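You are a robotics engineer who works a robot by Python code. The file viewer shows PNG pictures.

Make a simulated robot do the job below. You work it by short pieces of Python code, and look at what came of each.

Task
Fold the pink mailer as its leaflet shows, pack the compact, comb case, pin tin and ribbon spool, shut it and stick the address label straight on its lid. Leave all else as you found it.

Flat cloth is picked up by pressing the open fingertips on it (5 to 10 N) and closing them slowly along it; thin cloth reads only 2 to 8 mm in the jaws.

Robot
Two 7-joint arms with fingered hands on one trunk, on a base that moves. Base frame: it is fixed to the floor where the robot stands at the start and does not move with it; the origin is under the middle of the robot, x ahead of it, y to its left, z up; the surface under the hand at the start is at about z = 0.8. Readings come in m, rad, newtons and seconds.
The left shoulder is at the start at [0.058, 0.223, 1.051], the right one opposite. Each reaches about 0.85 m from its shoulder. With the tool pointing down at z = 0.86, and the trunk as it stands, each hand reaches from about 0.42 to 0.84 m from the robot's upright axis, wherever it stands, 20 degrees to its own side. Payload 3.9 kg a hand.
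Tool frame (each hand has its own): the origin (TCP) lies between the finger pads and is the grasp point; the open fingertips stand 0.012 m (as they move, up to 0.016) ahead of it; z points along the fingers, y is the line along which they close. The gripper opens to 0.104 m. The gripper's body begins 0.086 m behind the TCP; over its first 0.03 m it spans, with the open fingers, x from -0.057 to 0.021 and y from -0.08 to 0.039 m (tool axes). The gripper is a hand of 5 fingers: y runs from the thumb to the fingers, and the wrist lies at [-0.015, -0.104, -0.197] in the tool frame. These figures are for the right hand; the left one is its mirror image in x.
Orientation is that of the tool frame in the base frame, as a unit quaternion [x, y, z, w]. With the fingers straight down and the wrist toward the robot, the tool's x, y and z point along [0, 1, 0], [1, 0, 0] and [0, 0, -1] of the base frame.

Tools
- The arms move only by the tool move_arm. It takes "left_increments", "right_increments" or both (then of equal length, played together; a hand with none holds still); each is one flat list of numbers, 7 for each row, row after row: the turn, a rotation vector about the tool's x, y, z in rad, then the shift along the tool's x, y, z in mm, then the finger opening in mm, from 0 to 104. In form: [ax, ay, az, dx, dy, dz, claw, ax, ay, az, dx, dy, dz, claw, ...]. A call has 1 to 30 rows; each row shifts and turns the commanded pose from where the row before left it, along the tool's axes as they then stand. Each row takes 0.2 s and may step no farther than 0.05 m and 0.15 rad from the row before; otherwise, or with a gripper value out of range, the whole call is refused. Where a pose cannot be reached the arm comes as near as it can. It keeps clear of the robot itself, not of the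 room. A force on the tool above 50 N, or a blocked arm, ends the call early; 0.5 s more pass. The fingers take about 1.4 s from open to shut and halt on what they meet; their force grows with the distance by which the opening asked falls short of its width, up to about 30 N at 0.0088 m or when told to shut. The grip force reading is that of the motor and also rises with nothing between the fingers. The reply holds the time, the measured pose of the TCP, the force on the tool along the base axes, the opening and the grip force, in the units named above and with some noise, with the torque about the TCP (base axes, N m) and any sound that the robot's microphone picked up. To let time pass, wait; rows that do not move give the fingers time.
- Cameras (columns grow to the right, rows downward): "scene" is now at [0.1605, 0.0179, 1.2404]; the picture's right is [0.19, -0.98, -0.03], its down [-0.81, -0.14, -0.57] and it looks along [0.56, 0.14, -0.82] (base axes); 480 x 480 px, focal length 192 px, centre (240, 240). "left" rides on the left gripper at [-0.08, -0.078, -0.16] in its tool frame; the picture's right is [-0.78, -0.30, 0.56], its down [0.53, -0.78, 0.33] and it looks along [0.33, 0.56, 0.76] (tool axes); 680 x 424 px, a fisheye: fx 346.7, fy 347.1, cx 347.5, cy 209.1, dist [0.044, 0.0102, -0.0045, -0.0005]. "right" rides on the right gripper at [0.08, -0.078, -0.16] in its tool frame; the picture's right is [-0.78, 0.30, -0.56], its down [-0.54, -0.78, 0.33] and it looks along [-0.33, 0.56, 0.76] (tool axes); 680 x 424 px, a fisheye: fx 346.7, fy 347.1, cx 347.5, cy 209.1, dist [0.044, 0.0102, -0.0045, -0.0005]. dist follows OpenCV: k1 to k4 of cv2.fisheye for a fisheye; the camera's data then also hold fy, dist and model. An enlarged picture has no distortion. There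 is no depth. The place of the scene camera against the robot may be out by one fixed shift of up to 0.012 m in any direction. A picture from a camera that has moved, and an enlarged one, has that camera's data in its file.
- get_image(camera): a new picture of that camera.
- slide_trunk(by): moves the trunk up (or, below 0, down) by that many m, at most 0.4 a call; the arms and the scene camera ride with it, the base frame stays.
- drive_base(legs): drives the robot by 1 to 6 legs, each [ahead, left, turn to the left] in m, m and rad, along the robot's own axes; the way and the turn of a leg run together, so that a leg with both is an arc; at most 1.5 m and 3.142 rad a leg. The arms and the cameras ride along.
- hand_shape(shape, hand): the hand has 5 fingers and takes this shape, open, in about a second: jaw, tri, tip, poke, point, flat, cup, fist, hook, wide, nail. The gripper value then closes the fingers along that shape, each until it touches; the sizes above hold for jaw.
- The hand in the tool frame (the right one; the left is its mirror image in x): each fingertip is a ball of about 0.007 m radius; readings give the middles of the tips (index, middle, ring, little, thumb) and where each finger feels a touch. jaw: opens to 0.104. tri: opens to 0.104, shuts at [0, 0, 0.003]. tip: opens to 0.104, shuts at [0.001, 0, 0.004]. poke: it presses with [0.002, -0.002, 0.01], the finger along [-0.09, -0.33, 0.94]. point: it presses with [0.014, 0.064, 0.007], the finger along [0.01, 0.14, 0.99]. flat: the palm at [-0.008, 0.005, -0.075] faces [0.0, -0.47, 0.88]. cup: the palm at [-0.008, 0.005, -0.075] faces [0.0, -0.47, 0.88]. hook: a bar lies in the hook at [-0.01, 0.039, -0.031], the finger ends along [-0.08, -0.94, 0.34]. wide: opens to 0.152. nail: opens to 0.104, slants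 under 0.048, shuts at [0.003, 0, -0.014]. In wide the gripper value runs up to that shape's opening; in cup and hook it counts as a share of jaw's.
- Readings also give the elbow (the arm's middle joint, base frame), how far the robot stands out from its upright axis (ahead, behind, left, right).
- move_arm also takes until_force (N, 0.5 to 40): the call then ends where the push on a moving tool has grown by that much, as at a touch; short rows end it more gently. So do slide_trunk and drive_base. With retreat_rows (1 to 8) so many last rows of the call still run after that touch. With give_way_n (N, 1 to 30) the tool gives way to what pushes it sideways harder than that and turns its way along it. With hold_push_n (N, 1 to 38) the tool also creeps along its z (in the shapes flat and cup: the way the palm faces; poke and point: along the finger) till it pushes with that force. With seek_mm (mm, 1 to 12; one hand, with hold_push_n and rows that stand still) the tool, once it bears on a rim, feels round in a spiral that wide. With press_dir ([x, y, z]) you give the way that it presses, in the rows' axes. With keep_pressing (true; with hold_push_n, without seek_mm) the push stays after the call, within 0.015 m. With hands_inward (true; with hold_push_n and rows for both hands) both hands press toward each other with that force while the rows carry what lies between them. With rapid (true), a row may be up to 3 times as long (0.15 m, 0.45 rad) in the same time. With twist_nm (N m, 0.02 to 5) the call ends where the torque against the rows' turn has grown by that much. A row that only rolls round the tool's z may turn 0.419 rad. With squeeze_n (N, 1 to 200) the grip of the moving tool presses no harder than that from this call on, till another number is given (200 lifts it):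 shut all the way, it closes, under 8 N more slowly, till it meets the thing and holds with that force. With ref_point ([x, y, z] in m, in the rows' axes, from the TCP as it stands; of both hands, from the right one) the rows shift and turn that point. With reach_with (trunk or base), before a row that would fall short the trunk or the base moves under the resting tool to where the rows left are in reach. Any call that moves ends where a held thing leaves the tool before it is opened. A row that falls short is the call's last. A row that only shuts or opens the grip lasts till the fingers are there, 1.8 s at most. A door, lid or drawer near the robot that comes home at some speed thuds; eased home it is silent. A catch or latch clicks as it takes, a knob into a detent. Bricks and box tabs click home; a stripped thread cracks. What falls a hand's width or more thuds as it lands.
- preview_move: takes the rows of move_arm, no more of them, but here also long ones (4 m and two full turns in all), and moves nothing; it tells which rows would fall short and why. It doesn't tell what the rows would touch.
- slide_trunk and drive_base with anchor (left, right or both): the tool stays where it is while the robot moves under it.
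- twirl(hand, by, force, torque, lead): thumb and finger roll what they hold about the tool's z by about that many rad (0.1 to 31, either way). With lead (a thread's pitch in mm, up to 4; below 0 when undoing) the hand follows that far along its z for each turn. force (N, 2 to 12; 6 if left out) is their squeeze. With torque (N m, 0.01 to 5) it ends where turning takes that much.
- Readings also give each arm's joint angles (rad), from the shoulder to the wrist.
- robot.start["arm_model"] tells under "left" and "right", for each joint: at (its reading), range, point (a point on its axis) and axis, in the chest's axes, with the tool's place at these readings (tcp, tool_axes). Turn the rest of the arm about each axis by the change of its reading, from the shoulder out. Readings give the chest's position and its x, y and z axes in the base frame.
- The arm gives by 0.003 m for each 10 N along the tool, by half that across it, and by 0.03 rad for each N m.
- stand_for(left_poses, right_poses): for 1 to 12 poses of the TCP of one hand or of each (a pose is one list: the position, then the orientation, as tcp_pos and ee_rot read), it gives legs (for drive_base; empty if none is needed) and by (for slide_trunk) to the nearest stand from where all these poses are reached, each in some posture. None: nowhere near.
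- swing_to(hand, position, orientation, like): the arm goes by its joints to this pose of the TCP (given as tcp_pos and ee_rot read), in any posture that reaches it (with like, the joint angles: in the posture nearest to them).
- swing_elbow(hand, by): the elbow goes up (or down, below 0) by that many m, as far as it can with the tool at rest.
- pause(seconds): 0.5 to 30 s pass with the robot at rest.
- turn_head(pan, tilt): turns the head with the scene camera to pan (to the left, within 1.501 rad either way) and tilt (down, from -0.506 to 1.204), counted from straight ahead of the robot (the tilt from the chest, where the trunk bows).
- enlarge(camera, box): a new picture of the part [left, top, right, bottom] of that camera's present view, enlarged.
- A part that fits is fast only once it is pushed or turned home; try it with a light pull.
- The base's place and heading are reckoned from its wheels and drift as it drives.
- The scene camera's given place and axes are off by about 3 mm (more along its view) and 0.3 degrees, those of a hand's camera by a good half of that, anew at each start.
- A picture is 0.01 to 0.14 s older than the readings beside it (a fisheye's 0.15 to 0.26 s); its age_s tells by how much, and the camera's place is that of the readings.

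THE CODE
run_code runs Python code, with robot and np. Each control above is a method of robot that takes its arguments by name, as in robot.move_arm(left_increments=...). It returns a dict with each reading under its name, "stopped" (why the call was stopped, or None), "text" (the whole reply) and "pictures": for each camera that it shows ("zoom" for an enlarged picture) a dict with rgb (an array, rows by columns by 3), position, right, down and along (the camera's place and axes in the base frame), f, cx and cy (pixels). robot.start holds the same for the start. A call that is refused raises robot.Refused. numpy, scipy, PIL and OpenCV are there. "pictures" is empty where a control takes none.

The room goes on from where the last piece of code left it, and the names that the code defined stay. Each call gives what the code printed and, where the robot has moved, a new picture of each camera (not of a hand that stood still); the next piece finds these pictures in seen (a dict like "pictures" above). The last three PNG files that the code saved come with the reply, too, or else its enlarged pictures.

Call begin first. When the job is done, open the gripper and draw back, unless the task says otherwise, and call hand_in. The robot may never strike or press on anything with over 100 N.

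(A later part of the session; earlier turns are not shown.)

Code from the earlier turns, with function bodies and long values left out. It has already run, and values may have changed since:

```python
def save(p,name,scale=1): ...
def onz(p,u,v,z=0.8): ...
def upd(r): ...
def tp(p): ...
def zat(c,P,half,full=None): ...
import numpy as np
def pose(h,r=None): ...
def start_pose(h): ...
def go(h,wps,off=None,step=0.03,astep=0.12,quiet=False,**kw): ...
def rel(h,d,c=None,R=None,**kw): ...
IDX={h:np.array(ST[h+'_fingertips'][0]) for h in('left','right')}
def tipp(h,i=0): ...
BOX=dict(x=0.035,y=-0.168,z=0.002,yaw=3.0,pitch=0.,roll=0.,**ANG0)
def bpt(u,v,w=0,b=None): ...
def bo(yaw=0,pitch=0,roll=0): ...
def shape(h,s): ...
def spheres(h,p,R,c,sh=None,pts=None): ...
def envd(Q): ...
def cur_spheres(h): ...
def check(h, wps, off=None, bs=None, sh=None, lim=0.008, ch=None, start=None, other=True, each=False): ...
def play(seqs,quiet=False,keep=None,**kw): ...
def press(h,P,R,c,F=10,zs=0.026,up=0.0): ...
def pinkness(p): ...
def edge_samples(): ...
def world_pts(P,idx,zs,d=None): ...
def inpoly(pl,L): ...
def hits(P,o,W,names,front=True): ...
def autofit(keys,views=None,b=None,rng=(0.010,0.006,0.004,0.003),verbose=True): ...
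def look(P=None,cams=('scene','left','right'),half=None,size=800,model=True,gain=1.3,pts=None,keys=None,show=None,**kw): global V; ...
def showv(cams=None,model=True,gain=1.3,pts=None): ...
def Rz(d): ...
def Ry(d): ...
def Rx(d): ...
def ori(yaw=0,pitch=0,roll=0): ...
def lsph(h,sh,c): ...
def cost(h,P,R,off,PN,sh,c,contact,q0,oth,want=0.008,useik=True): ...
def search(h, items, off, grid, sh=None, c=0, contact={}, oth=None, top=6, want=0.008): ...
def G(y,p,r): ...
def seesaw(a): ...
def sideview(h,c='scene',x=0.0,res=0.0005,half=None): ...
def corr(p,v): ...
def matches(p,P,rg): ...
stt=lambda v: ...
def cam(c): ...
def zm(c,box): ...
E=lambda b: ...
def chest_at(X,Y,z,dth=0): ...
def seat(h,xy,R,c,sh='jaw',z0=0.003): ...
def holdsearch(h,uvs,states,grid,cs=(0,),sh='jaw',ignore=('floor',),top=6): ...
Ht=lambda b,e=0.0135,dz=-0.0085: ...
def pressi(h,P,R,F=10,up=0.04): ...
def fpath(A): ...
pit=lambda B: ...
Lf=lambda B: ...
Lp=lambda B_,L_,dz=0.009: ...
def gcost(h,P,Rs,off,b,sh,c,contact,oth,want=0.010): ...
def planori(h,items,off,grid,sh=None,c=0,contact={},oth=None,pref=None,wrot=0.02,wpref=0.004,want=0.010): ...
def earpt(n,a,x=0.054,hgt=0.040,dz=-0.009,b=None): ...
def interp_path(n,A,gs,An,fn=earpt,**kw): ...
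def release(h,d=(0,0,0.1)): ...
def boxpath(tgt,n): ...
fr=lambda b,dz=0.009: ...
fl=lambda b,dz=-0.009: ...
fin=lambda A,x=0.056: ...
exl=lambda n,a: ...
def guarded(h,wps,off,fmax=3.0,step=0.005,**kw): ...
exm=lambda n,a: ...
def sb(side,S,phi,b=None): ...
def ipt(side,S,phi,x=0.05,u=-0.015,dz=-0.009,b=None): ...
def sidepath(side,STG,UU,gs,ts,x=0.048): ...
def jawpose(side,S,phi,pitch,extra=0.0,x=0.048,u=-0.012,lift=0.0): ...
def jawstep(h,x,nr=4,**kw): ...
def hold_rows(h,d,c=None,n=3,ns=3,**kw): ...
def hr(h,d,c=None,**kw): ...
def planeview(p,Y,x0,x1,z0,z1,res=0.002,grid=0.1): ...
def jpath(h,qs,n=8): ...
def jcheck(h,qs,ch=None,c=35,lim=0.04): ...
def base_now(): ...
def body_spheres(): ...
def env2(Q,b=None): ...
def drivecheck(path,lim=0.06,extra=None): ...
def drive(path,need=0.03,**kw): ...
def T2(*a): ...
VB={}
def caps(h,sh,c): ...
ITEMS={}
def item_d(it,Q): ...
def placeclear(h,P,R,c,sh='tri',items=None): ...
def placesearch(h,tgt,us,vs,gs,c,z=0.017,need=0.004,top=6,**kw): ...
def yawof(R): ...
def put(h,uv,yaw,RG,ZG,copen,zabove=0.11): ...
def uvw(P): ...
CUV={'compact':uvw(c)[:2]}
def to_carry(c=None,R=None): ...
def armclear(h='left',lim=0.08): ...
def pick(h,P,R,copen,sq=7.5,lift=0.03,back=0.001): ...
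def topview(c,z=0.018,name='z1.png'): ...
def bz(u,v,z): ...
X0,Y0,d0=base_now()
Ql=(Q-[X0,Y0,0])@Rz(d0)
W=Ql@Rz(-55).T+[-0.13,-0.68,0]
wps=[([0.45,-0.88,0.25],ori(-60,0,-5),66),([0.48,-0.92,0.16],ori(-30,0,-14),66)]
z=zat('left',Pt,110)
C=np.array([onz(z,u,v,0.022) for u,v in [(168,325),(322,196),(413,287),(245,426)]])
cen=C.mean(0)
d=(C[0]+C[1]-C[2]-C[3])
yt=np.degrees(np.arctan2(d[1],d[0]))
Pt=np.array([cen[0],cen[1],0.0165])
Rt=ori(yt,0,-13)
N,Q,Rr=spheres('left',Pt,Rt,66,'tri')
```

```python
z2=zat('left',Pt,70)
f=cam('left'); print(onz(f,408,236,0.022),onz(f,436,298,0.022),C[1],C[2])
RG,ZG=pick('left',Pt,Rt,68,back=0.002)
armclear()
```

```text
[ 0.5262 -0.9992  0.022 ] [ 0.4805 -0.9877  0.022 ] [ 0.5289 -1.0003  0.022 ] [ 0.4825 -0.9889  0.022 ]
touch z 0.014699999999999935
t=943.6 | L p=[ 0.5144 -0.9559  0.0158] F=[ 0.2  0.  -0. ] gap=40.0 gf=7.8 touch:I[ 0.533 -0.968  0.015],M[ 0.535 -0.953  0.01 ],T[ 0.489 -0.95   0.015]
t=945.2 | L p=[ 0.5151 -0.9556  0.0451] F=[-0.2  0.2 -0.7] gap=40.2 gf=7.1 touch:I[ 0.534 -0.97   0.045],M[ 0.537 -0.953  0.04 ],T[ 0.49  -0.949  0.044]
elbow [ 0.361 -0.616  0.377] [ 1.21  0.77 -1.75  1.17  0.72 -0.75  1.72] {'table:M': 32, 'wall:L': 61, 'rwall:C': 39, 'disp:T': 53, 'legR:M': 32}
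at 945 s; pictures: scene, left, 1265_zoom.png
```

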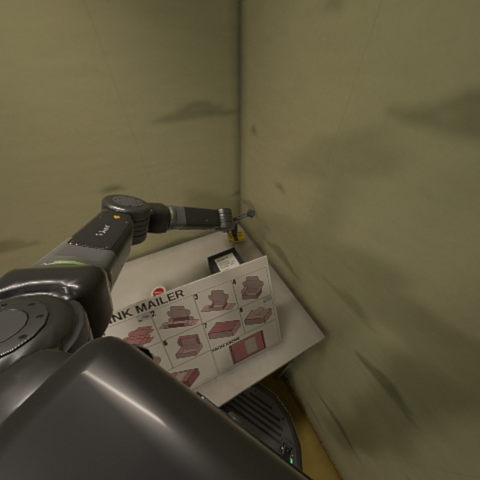

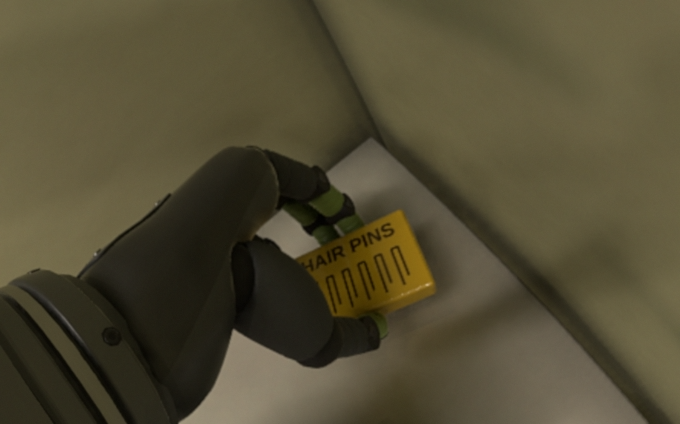

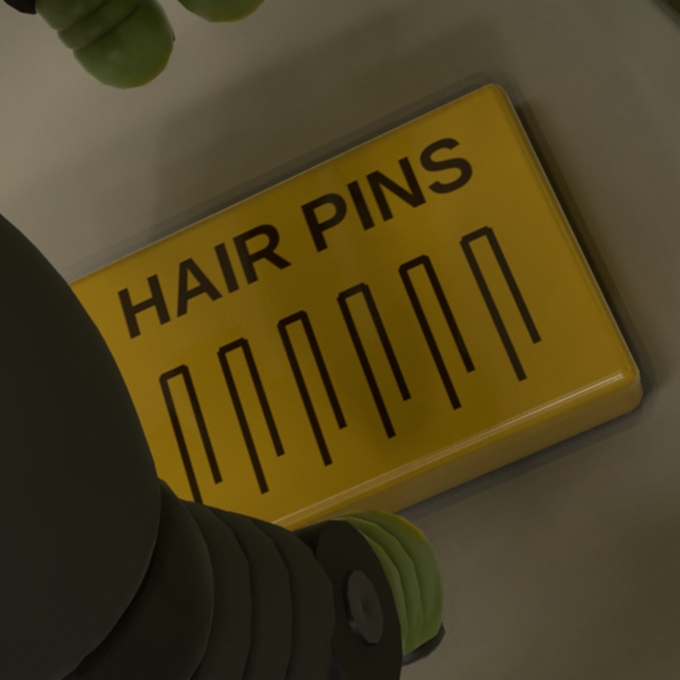

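```python
X,Y,d=base_now(); Pcar=np.array([X,Y,0])+Rz(d)@[0.46,0.27,0.335]
wps=[([0.51,-0.94,0.11],RG,0),([0.47,-0.91,0.2],Rz(-25)@RG,0),(Pcar,ori(d-40,0,-8),0)]
check('left',wps,lim=0.02); go('left',wps,quiet=True); armclear()
drive([(-0.22,-0.55,-55),(-0.22,-0.55,0),(-0.40,-0.40,0)],need=0.02)
upd(robot.turn_head(pan=0.35,tilt=0.8))
look(keys=['x','y','yaw'],cams=('scene','left'))
def upd_items():
    for k,uv in CUV.items(): ITEMS[k]['p']=bpt(*uv[:2])[:2]; ITEMS[k]['yaw']=BOX['yaw']+(uv[2] if len(uv)>2 else 0)
CUV['compact']=np.array([-0.017,0.059]); upd_items()
placesearch('left',(-0.014,-0.066),np.arange(-0.026,-0.005,0.006),np.arange(-0.06,-0.03,0.005),[(y,p_,r_) for y in (-90,-80) for p_ in (0,8) for r_ in (-13,-6)],54,z=0.02,top=8)
```

```text
0 ok m1.00 
1 ok m0.86 
2 ok m0.75 
elbow [ 0.375 -0.492  0.492] [ 1.72  1.19 -1.58  1.78  1.85 -1.06 -0.1 ] {}
0 (np.float64(-0.22), np.float64(-0.55), np.float64(-55.0)) legR:base=24
1 (np.float64(-0.22), np.float64(-0.55), np.float64(0.0)) clear
2 (np.float64(-0.4), np.float64(-0.4), np.float64(0.0)) box:l.M=44 box:l.T=46 box:l.I=46
base [ -0.225  -0.549 -54.319]  
base [-0.217 -0.549 -0.461]  
base [-0.411 -0.397 -0.06 ]  
x=0.0917 y=-0.1528 yaw=-1.0 | n [227, 177] med 0.91
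(np.float64(0.016), np.float64(-0.014), np.float64(-0.05), (-80, 8, -13), (0.0063, 'IR:M'))
(np.float64(0.016), np.float64(-0.014), np.float64(-0.05), (-80, 8, -6), (0.0054, 'IR:M'))
(np.float64(0.017088007490635063), np.float64(-0.02), np.float64(-0.05), (-80, 8, -13), (0.0063, 'IR:M'))
(np.float64(0.017088007490635063), np.float64(-0.02), np.float64(-0.05), (-80, 8, -6), (0.0054, 'IR:M'))
(np.float64(0.017088007490635066), np.float64(-0.008), np.float64(-0.05), (-80, 8, -13), (0.0063, 'IR:M'))
(np.float64(0.017088007490635066), np.float64(-0.008), np.float64(-0.05), (-80, 8, -6), (0.0054, 'IR:M'))
(np.float64(0.02), np.float64(-0.026), np.float64(-0.05), (-80, 8, -13), (0.0063, 'IR:M'))
(np.float64(0.02), np.float64(-0.026), np.float64(-0.05), (-80, 8, -6), (0.0054, 'IR:M'))
at 957 s; pictures: scene, right, left, a.png
```

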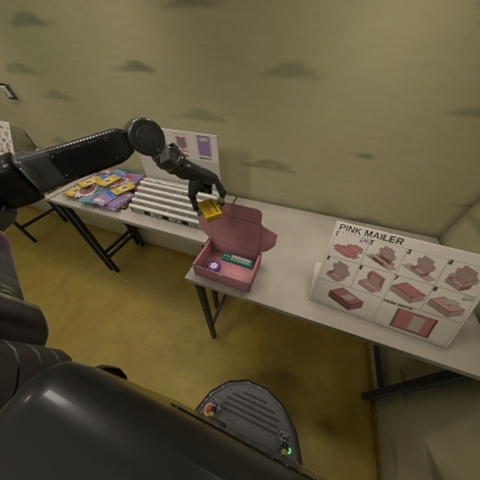

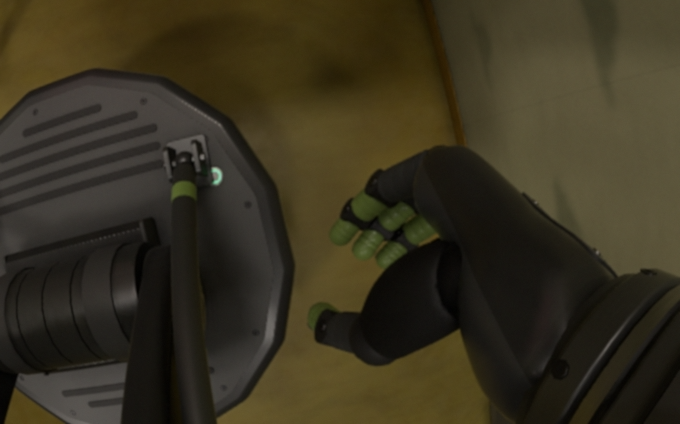

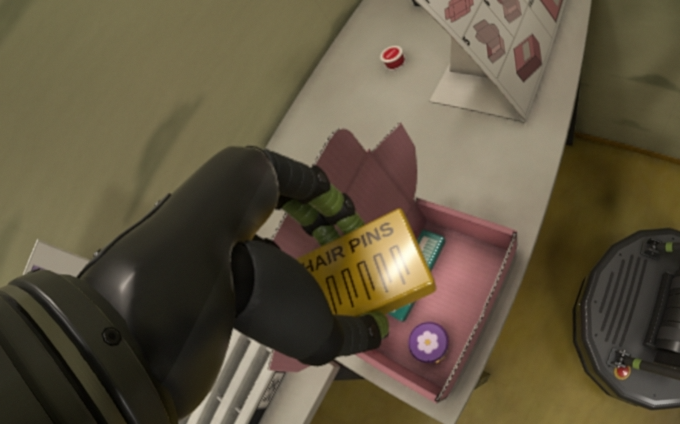

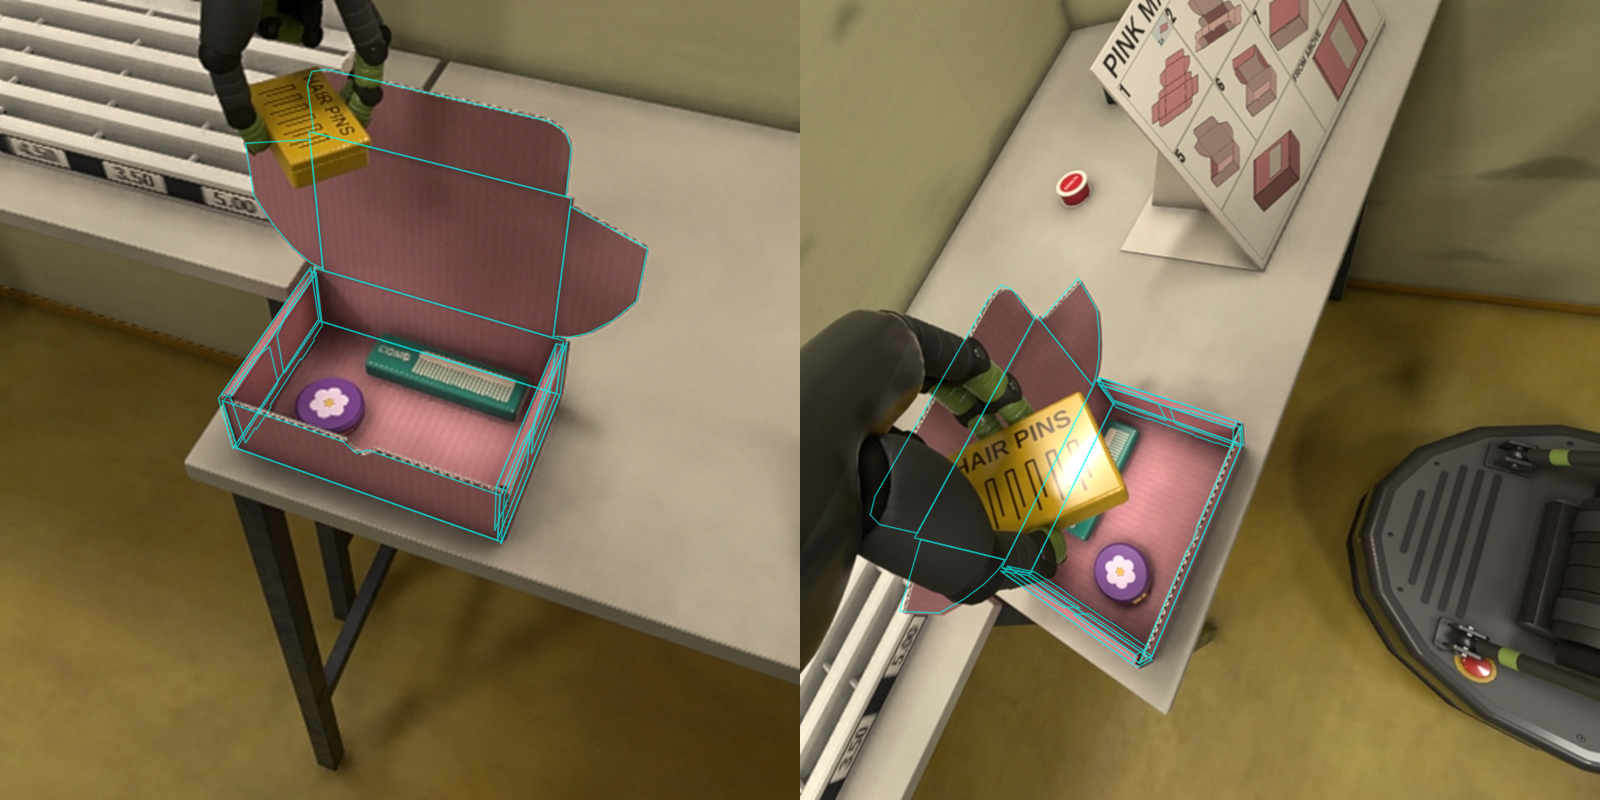

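```python
for y in (-90,-85,-80):
    print(y,placeclear('left',bz(-0.017,-0.04,0.019),Rz(y+BOX['yaw']-yawof(RG))@RG,54))
R=Rz(-85+BOX['yaw']-yawof(RG))@RG; P=bz(-0.017,-0.04,0.12)
wps=[(P+[-0.03,0.02,0.18],R,0),(P+[-0.005,0,0],R,0)]
check('left',[(w[0],w[1],42) for w in wps]); go('left',wps,quiet=True)
look(keys=['x','y','yaw'],cams=('scene','left')); upd_items()
p=put('left',(-0.017,-0.04),-85,RG,ZG,55)
p,R=start_pose('left')
go('left',[(p+[-0.01,0.015,0.06],bo(-80,0,0),55)],quiet=True)
look(keys=['x','y','yaw'],cams=('scene','left'))
save(np.hstack([topview('left',0.025),topview('scene',0.025)]),'z1.png')
```

```text
-90 (0.0031, 'L:W')
-85 (0.0085, 'IR:M')
-80 (0.0105, 'IR:M')
0 ok m0.47 
1 ok m0.50 
x=0.0930 y=-0.1528 yaw=-0.8 | n [215, 54] med 0.60
clearance (0.0084, 'IR:M')
t=963.9 | L p=[ 0.0758 -0.1923  0.0179] F=[-0.3 -0.  -0.6] gap=39.5 gf=7.6 touch:I[ 0.068 -0.214  0.018],M[ 0.084 -0.212  0.013],T[ 0.073 -0.167  0.017] STOPPED: stopped in row 8 (left hand): the force on the tool changed by as much as was asked; the commanded pose now li
t=965.6 | L p=[ 0.0759 -0.1924  0.0182] F=[-0.2  0.  -0.2] gap=56.1 gf=0.0
x=0.0928 y=-0.1534 yaw=-0.6 | n [223, 90] med 0.74
at 968 s; pictures: scene, left, a.png, z1.png
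```

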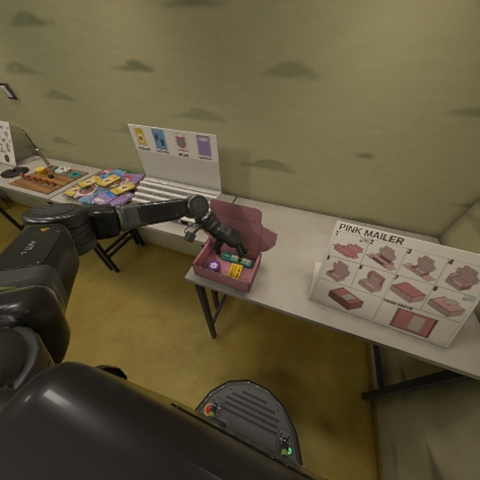

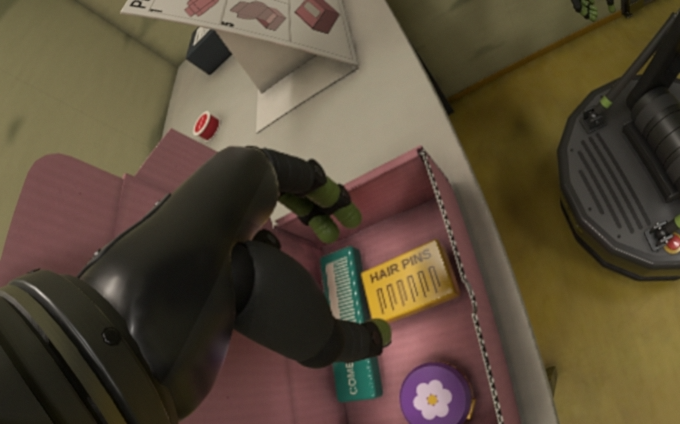

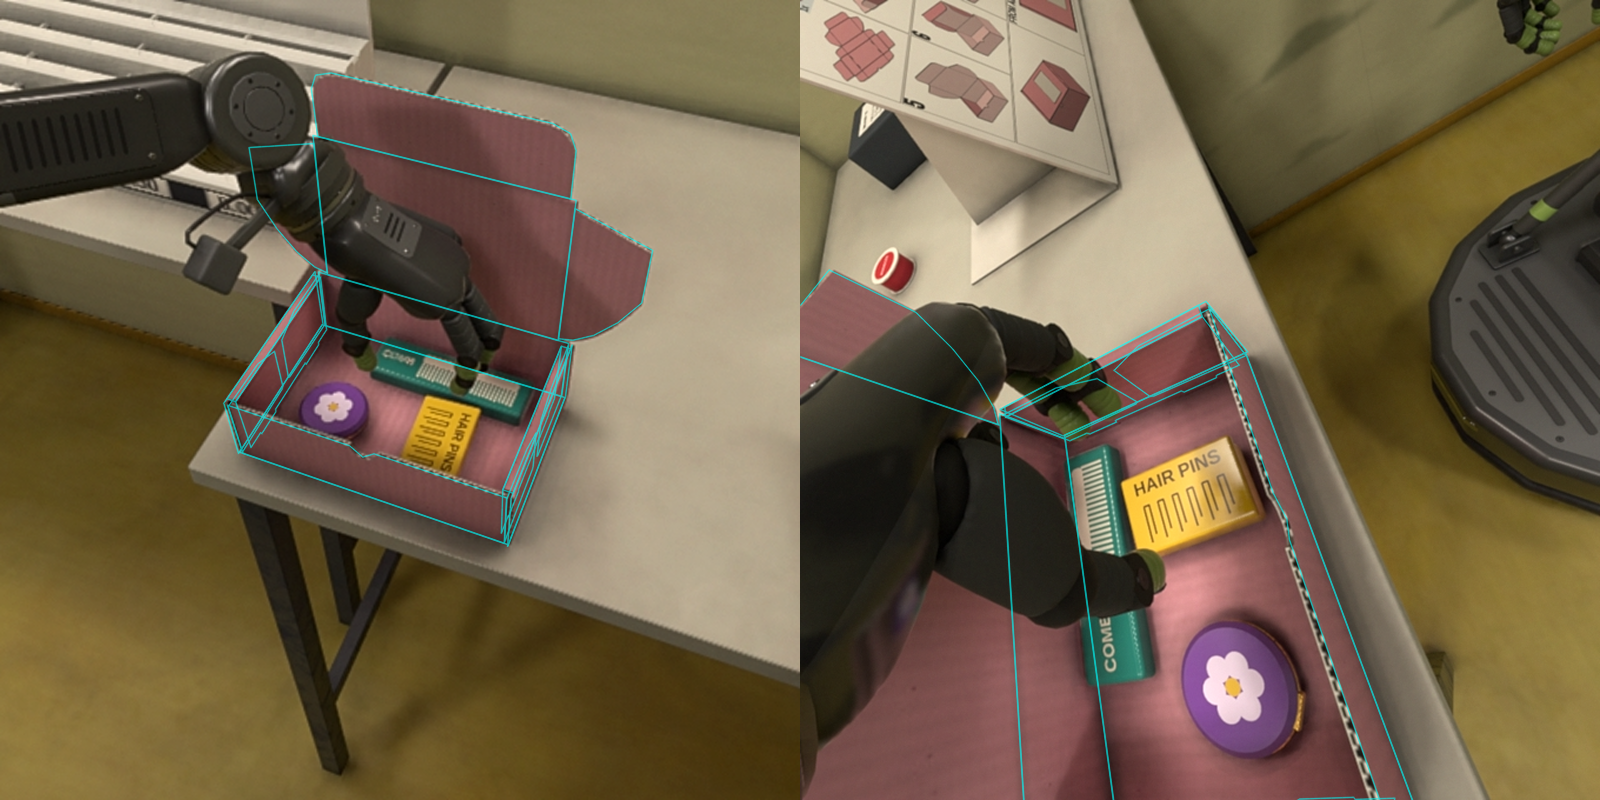

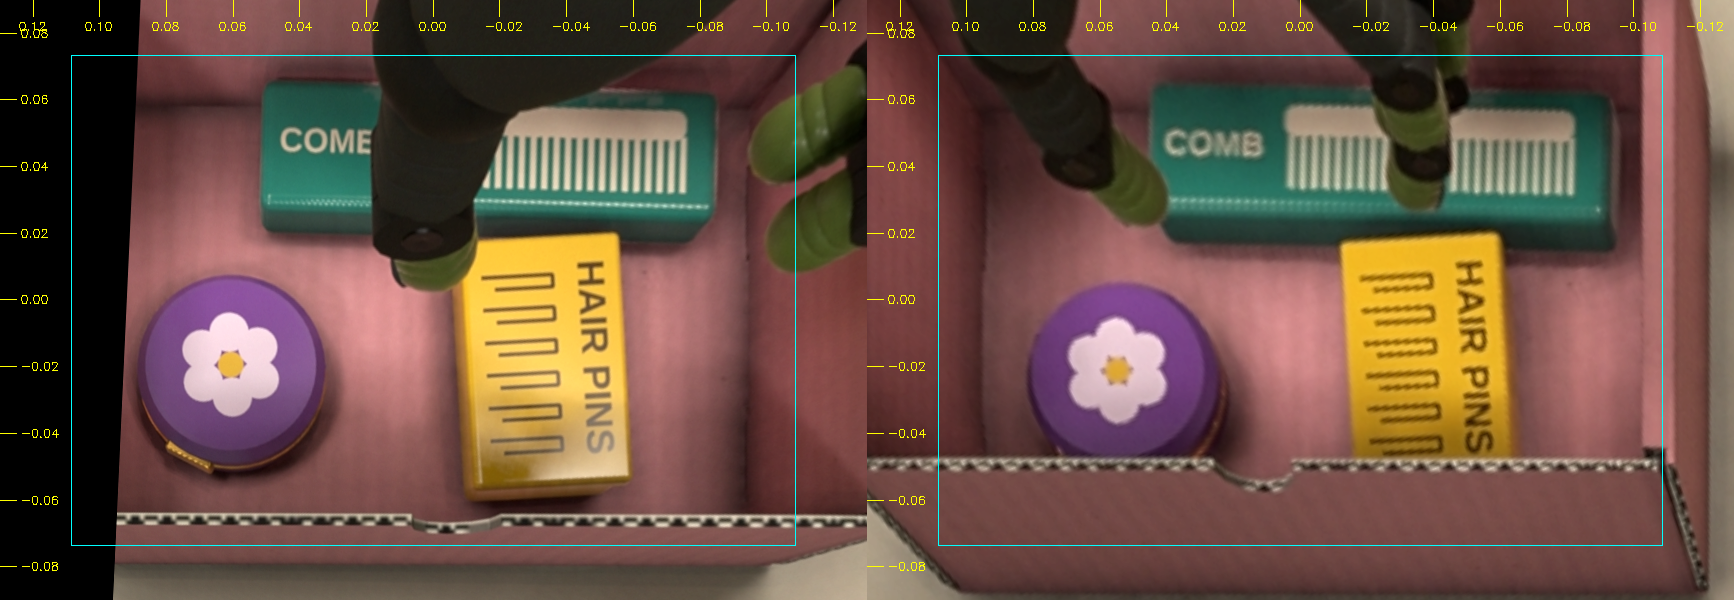

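```python
CUV['tin']=np.array([-0.018,-0.035,3]); ITEMS['tin']=dict(a=0.037,b=0.0235,h=0.022); upd_items()
R1=bo(-90,6,0)
print(placeclear('left',bz(-0.017,0.012,0.0175),R1,0))
go('left',[(bz(-0.017,0.012,0.10),R1,0),(None,None,0,3)],quiet=True)
go('left',[(bz(-0.017,0.012,0.035),R1,0)],step=0.02,quiet=True)
go('left',[(bz(-0.017,0.012,0.018),R1,0)],step=0.004,until_force=2)
go('left',[(bz(-0.016,-0.024,0.018),R1,0)],step=0.005,until_force=3)
go('left',[(bz(-0.016,-0.015,0.022),R1,0),(bz(-0.03,0.0,0.12),bo(-75,0,0),0)],step=0.02,quiet=True)
look(keys=['x','y','yaw'],cams=('scene','left'))
save(np.hstack([topview('left',0.025),topview('scene',0.025)]),'z1.png')
```

```text
(0.0011, 'compact:T')
t=972.2 | L p=[ 0.0739 -0.1405  0.0175] F=[-0.1  0.3  1. ] gap=0.0 gf=7.7 touch:M[ 0.082 -0.165  0.025]
t=974.4 | L p=[ 0.0768 -0.1791  0.0182] F=[-0.4  0.1  0.8] gap=0.0 gf=6.6
x=0.0926 y=-0.1537 yaw=-0.6 | n [225, 165] med 0.73
at 976 s; pictures: scene, left, a.png, z1.png
```

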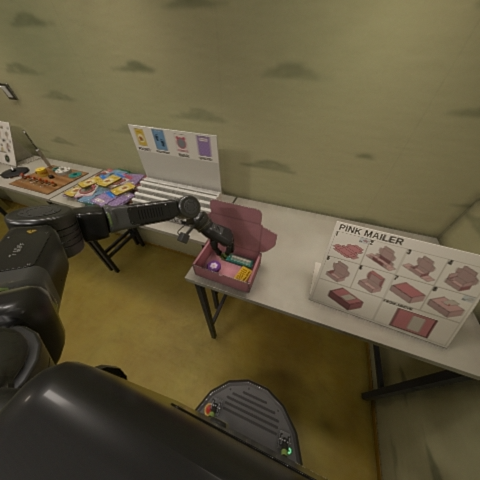

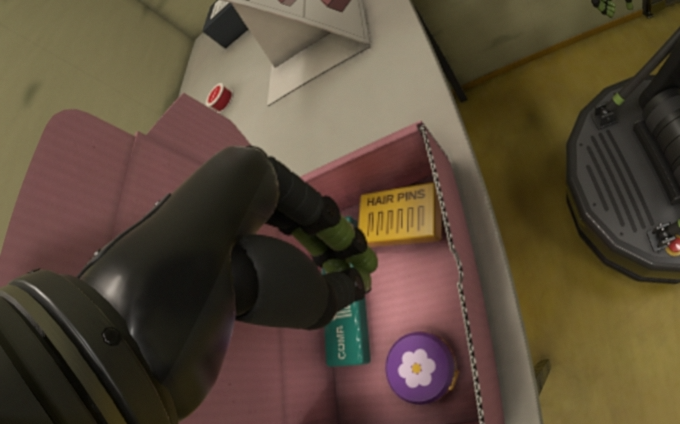

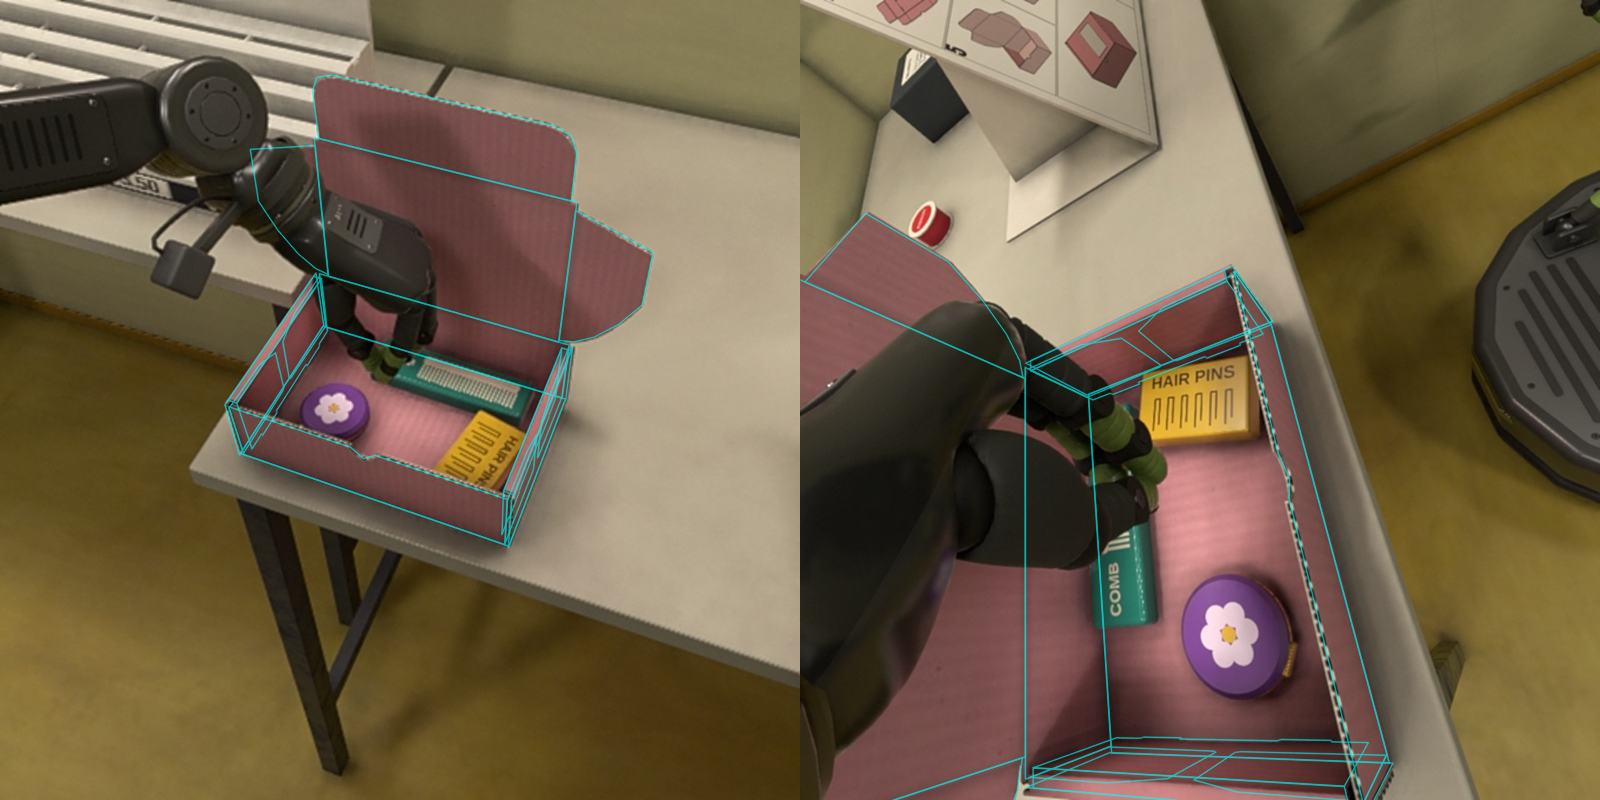

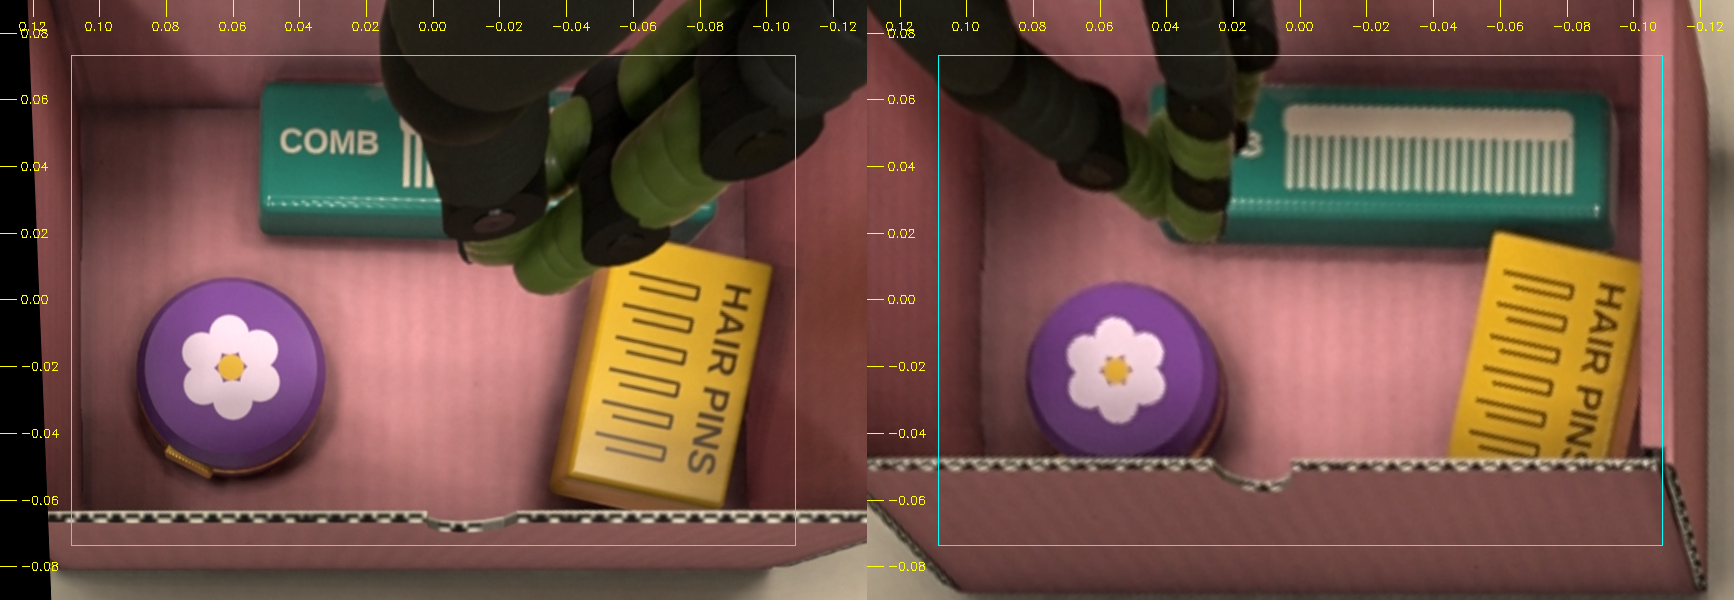

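```python
R1=bo(-25,0,0); R2=bo(-15,0,0)
P1=bz(-0.016,-0.072,0.037); P2=bz(-0.012,-0.063,0.037)
print(placeclear('left',P1,R1,0,items={}),placeclear('left',P2,R2,0,items={}))
check('left',[(P1+[0,0,0.08],R1,0),(P1,R1,0)])
go('left',[(P1+[0,0,0.08],R1,0),(P1+[0,0,0.007],R1,0)],step=0.02,quiet=True)
go('left',[(P1+[0,0,-0.006],R1,0)],step=0.0015,until_force=1.5)
p,R=pose('left')
go('left',[(p+[0,0,-0.001],R,0,2),(None,None,0,2)],keep=True)
go('left',[([P2[0],P2[1],p[2]-0.001],R2,0,5),(None,None,0,2)],keep=True)
release('left',(-0.01,0.03,0.085))
look(keys=['x','y','yaw'],cams=('scene','left'))
save(np.hstack([topview('left',0.025),topview('scene',0.025)]),'z1.png')
```

```text
(0.0083, 'IR:I') (0.0203, 'IR:I')
0 ok m0.71 
1 ok m0.74 
t=980.9 | L p=[ 0.0775 -0.2236  0.0368] F=[-0.1 -0.6  0.4] gap=0.0 gf=7.2 STOPPED: stopped in row 7 (left hand): the force on the tool changed by as much as was asked; the commanded pose now li
t=981.8 | L p=[ 0.0779 -0.2255  0.036 ] F=[-0.4  0.4  2.5] gap=0.0 gf=7.2
t=983.5 | L p=[ 0.0804 -0.2183  0.0363] F=[-0.2 -0.7  3. ] gap=0.0 gf=7.6
x=0.0923 y=-0.1545 yaw=-0.5 | n [212, 110] med 0.73
at 986 s; pictures: scene, left, a.png, z1.png
```

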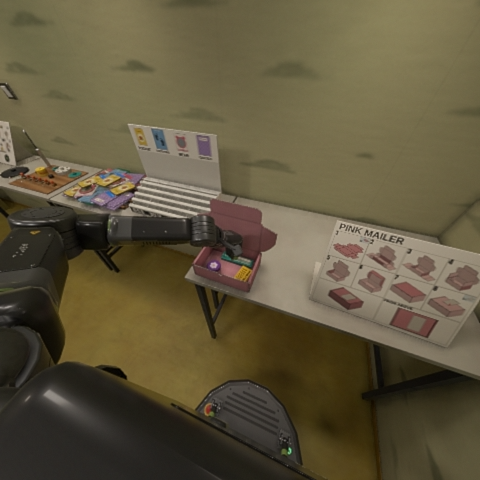

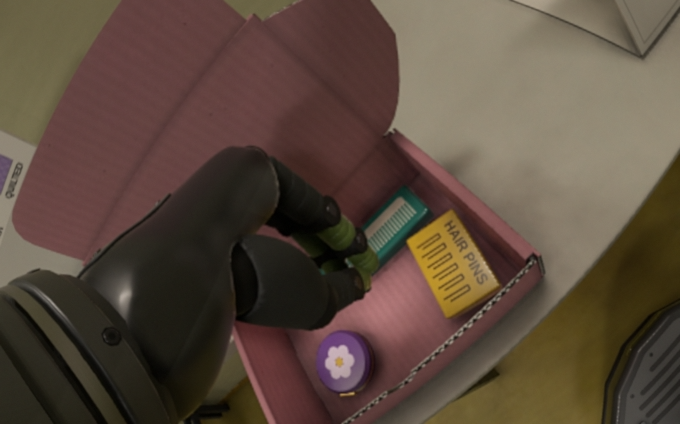

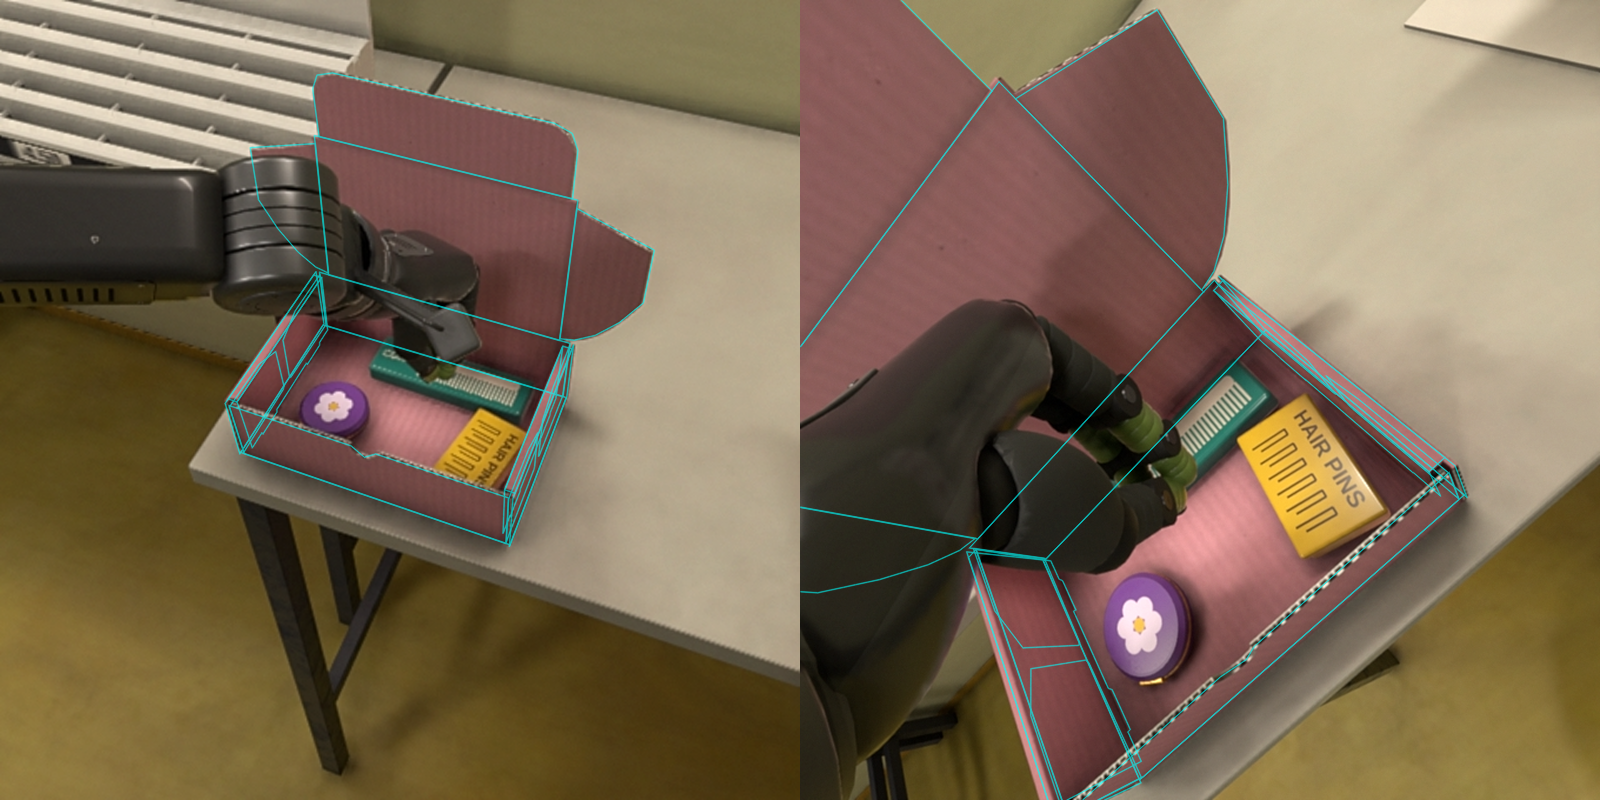

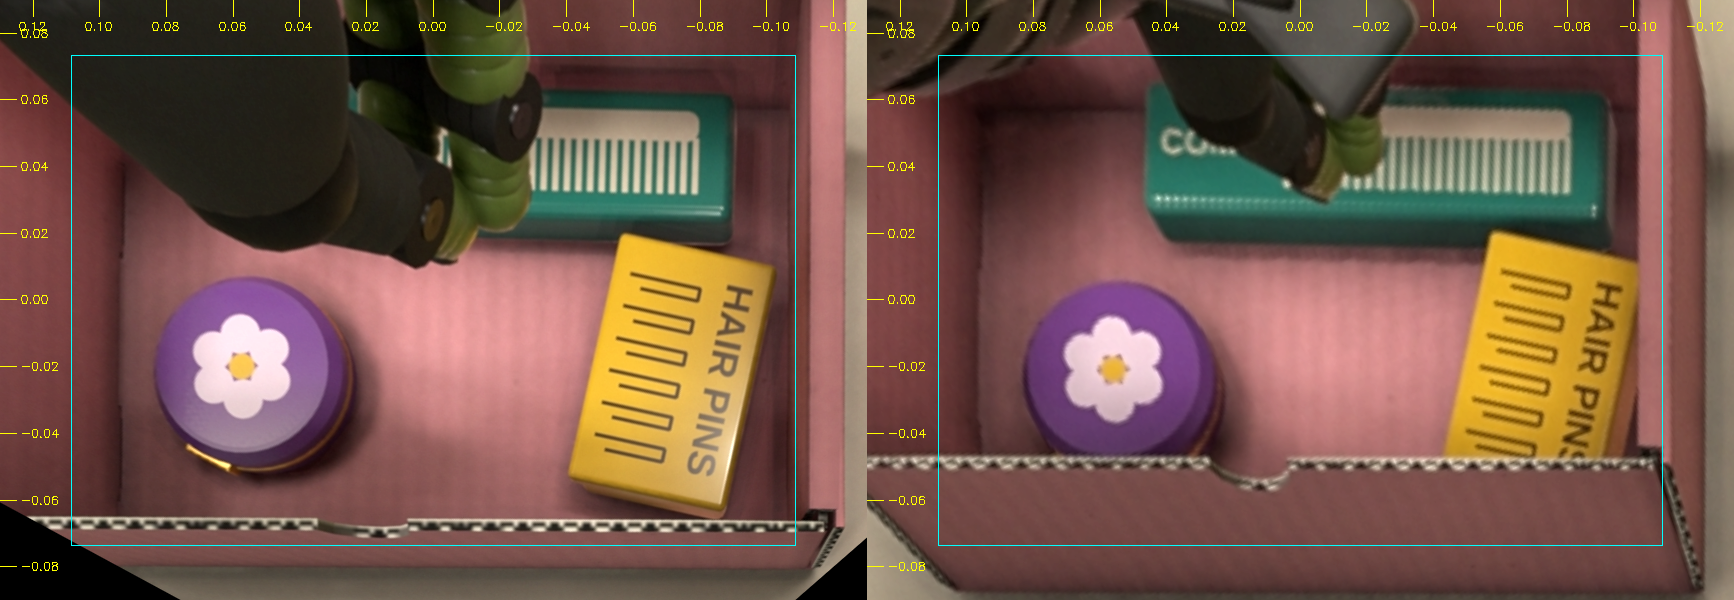

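```python
CUV['tin']=np.array([-0.0215,-0.0715,-12]); upd_items()
R1=bo(-90,8,0); off=IDX['left']
go('left',[(bz(-0.03,0.0,0.16),R1,0)],quiet=True)
shape('left','point')
Pa=bz(-0.024,-0.0995,0.017)
print(placeclear('left',Pa-R1@off,R1,0,sh='point',items={}),placeclear('left',bz(0.003,-0.097,0.017)-R1@off,R1,0,sh='point',items={}),placeclear('left',Pa-R1@off,R1,0,sh='point'))
check('left',[(Pa+[0,0.006,0.09],R1),(Pa,R1)],off)
go('left',[(Pa+[0,0.008,0.09],R1),(Pa+[0,0.001,0.025],R1),(None,None,None,2)],off,step=0.015)
print(uvw(tipp('left',0)))
look(keys=['x','y','yaw'],cams=('scene','left'))
```

```text
(0.0009, 'IR:I') (0.0025, 'B:L') (-0.0036, 'tin:I')
0 ok m0.71 
1 ok m0.71 IR:I=1 TR:I=5 EFR:I=6 floor:I=7
t=992.6 | L p=[ 0.0814 -0.1932  0.0333] F=[ 0.2 -0.2  0.1] gap=0.0 gf=0.1
[-0.0247 -0.101   0.0418]
x=0.0920 y=-0.1549 yaw=-0.7 | n [199, 65] med 0.72
at 993 s; pictures: scene, left, a.png
```

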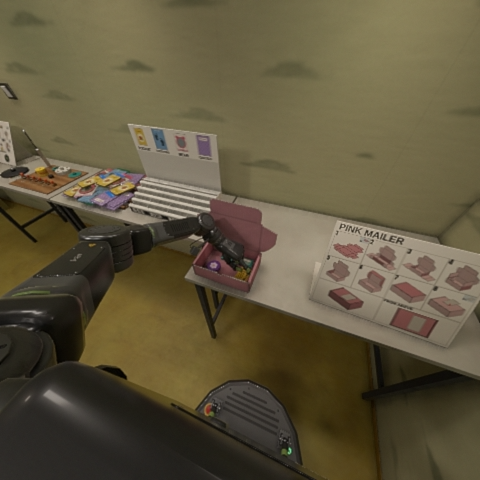

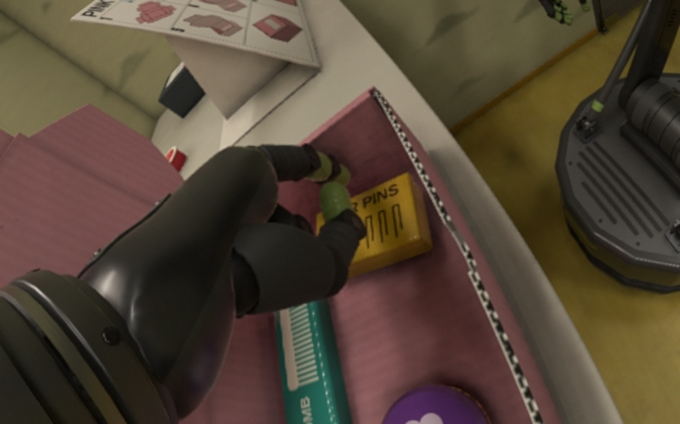

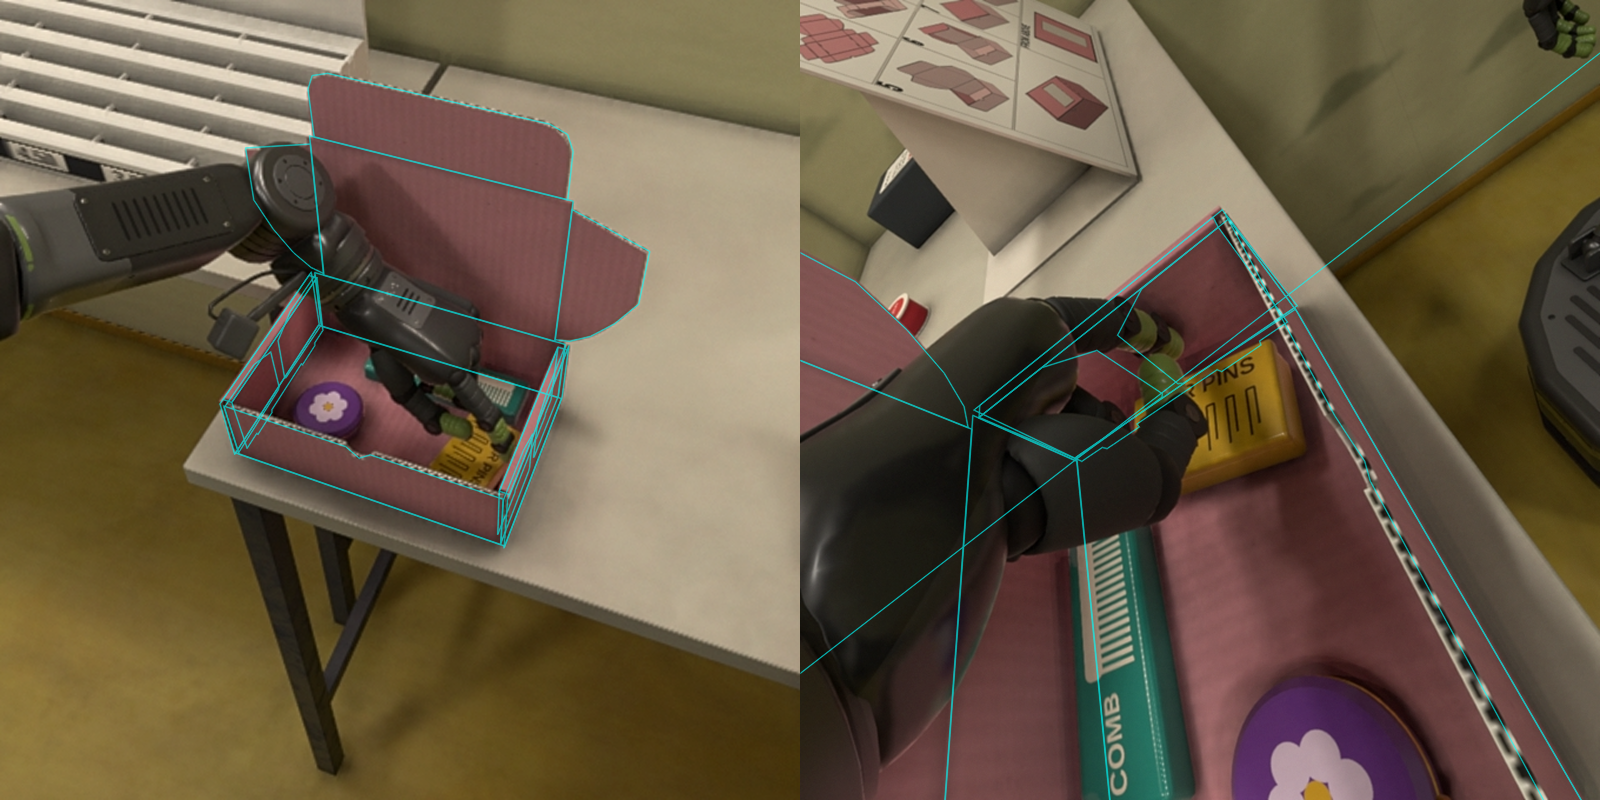

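```python
R1=bo(-90,3,0)
go('left',[(bz(-0.026,-0.0995,0.036),R1,None,3)],off,quiet=True)
go('left',[(bz(-0.026,-0.0995,0.020),R1)],off,step=0.002,until_force=3)
print(uvw(tipp('left',0)))
if uvw(tipp('left',0))[2]<0.024:
    go('left',[(bz(-0.022,-0.094,0.020),R1,None,3),(bz(-0.002,-0.0955,0.020),R1,None,5),(None,None,None,2)],off)
    print(uvw(tipp('left',0)))
    go('left',[(bz(-0.004,-0.098,0.022),R1),(bz(-0.01,-0.096,0.09),R1),(bz(-0.03,-0.04,0.14),bo(-75,0,0))],off,step=0.015,quiet=True)
look(keys=['x','y','yaw'],cams=('scene','left'))
save(np.hstack([topview('left',0.025),topview('scene',0.025)]),'z1.png')
```

```text
t=995.8 | L p=[ 0.0795 -0.1904  0.019 ] F=[-0.4  0.4  0.6] gap=96.0 gf=0.1 touch:I[ 0.067 -0.245  0.025]
[-0.0256 -0.0962  0.0211]
t=997.9 | L p=[ 0.1031 -0.1873  0.0165] F=[ 0.4 -0.2 -0.3] gap=0.1 gf=0.1
[-0.0021 -0.0954  0.0207]
x=0.0920 y=-0.1540 yaw=-0.8 | n [218, 165] med 0.60
at 1001 s; pictures: scene, left, a.png, z1.png
```

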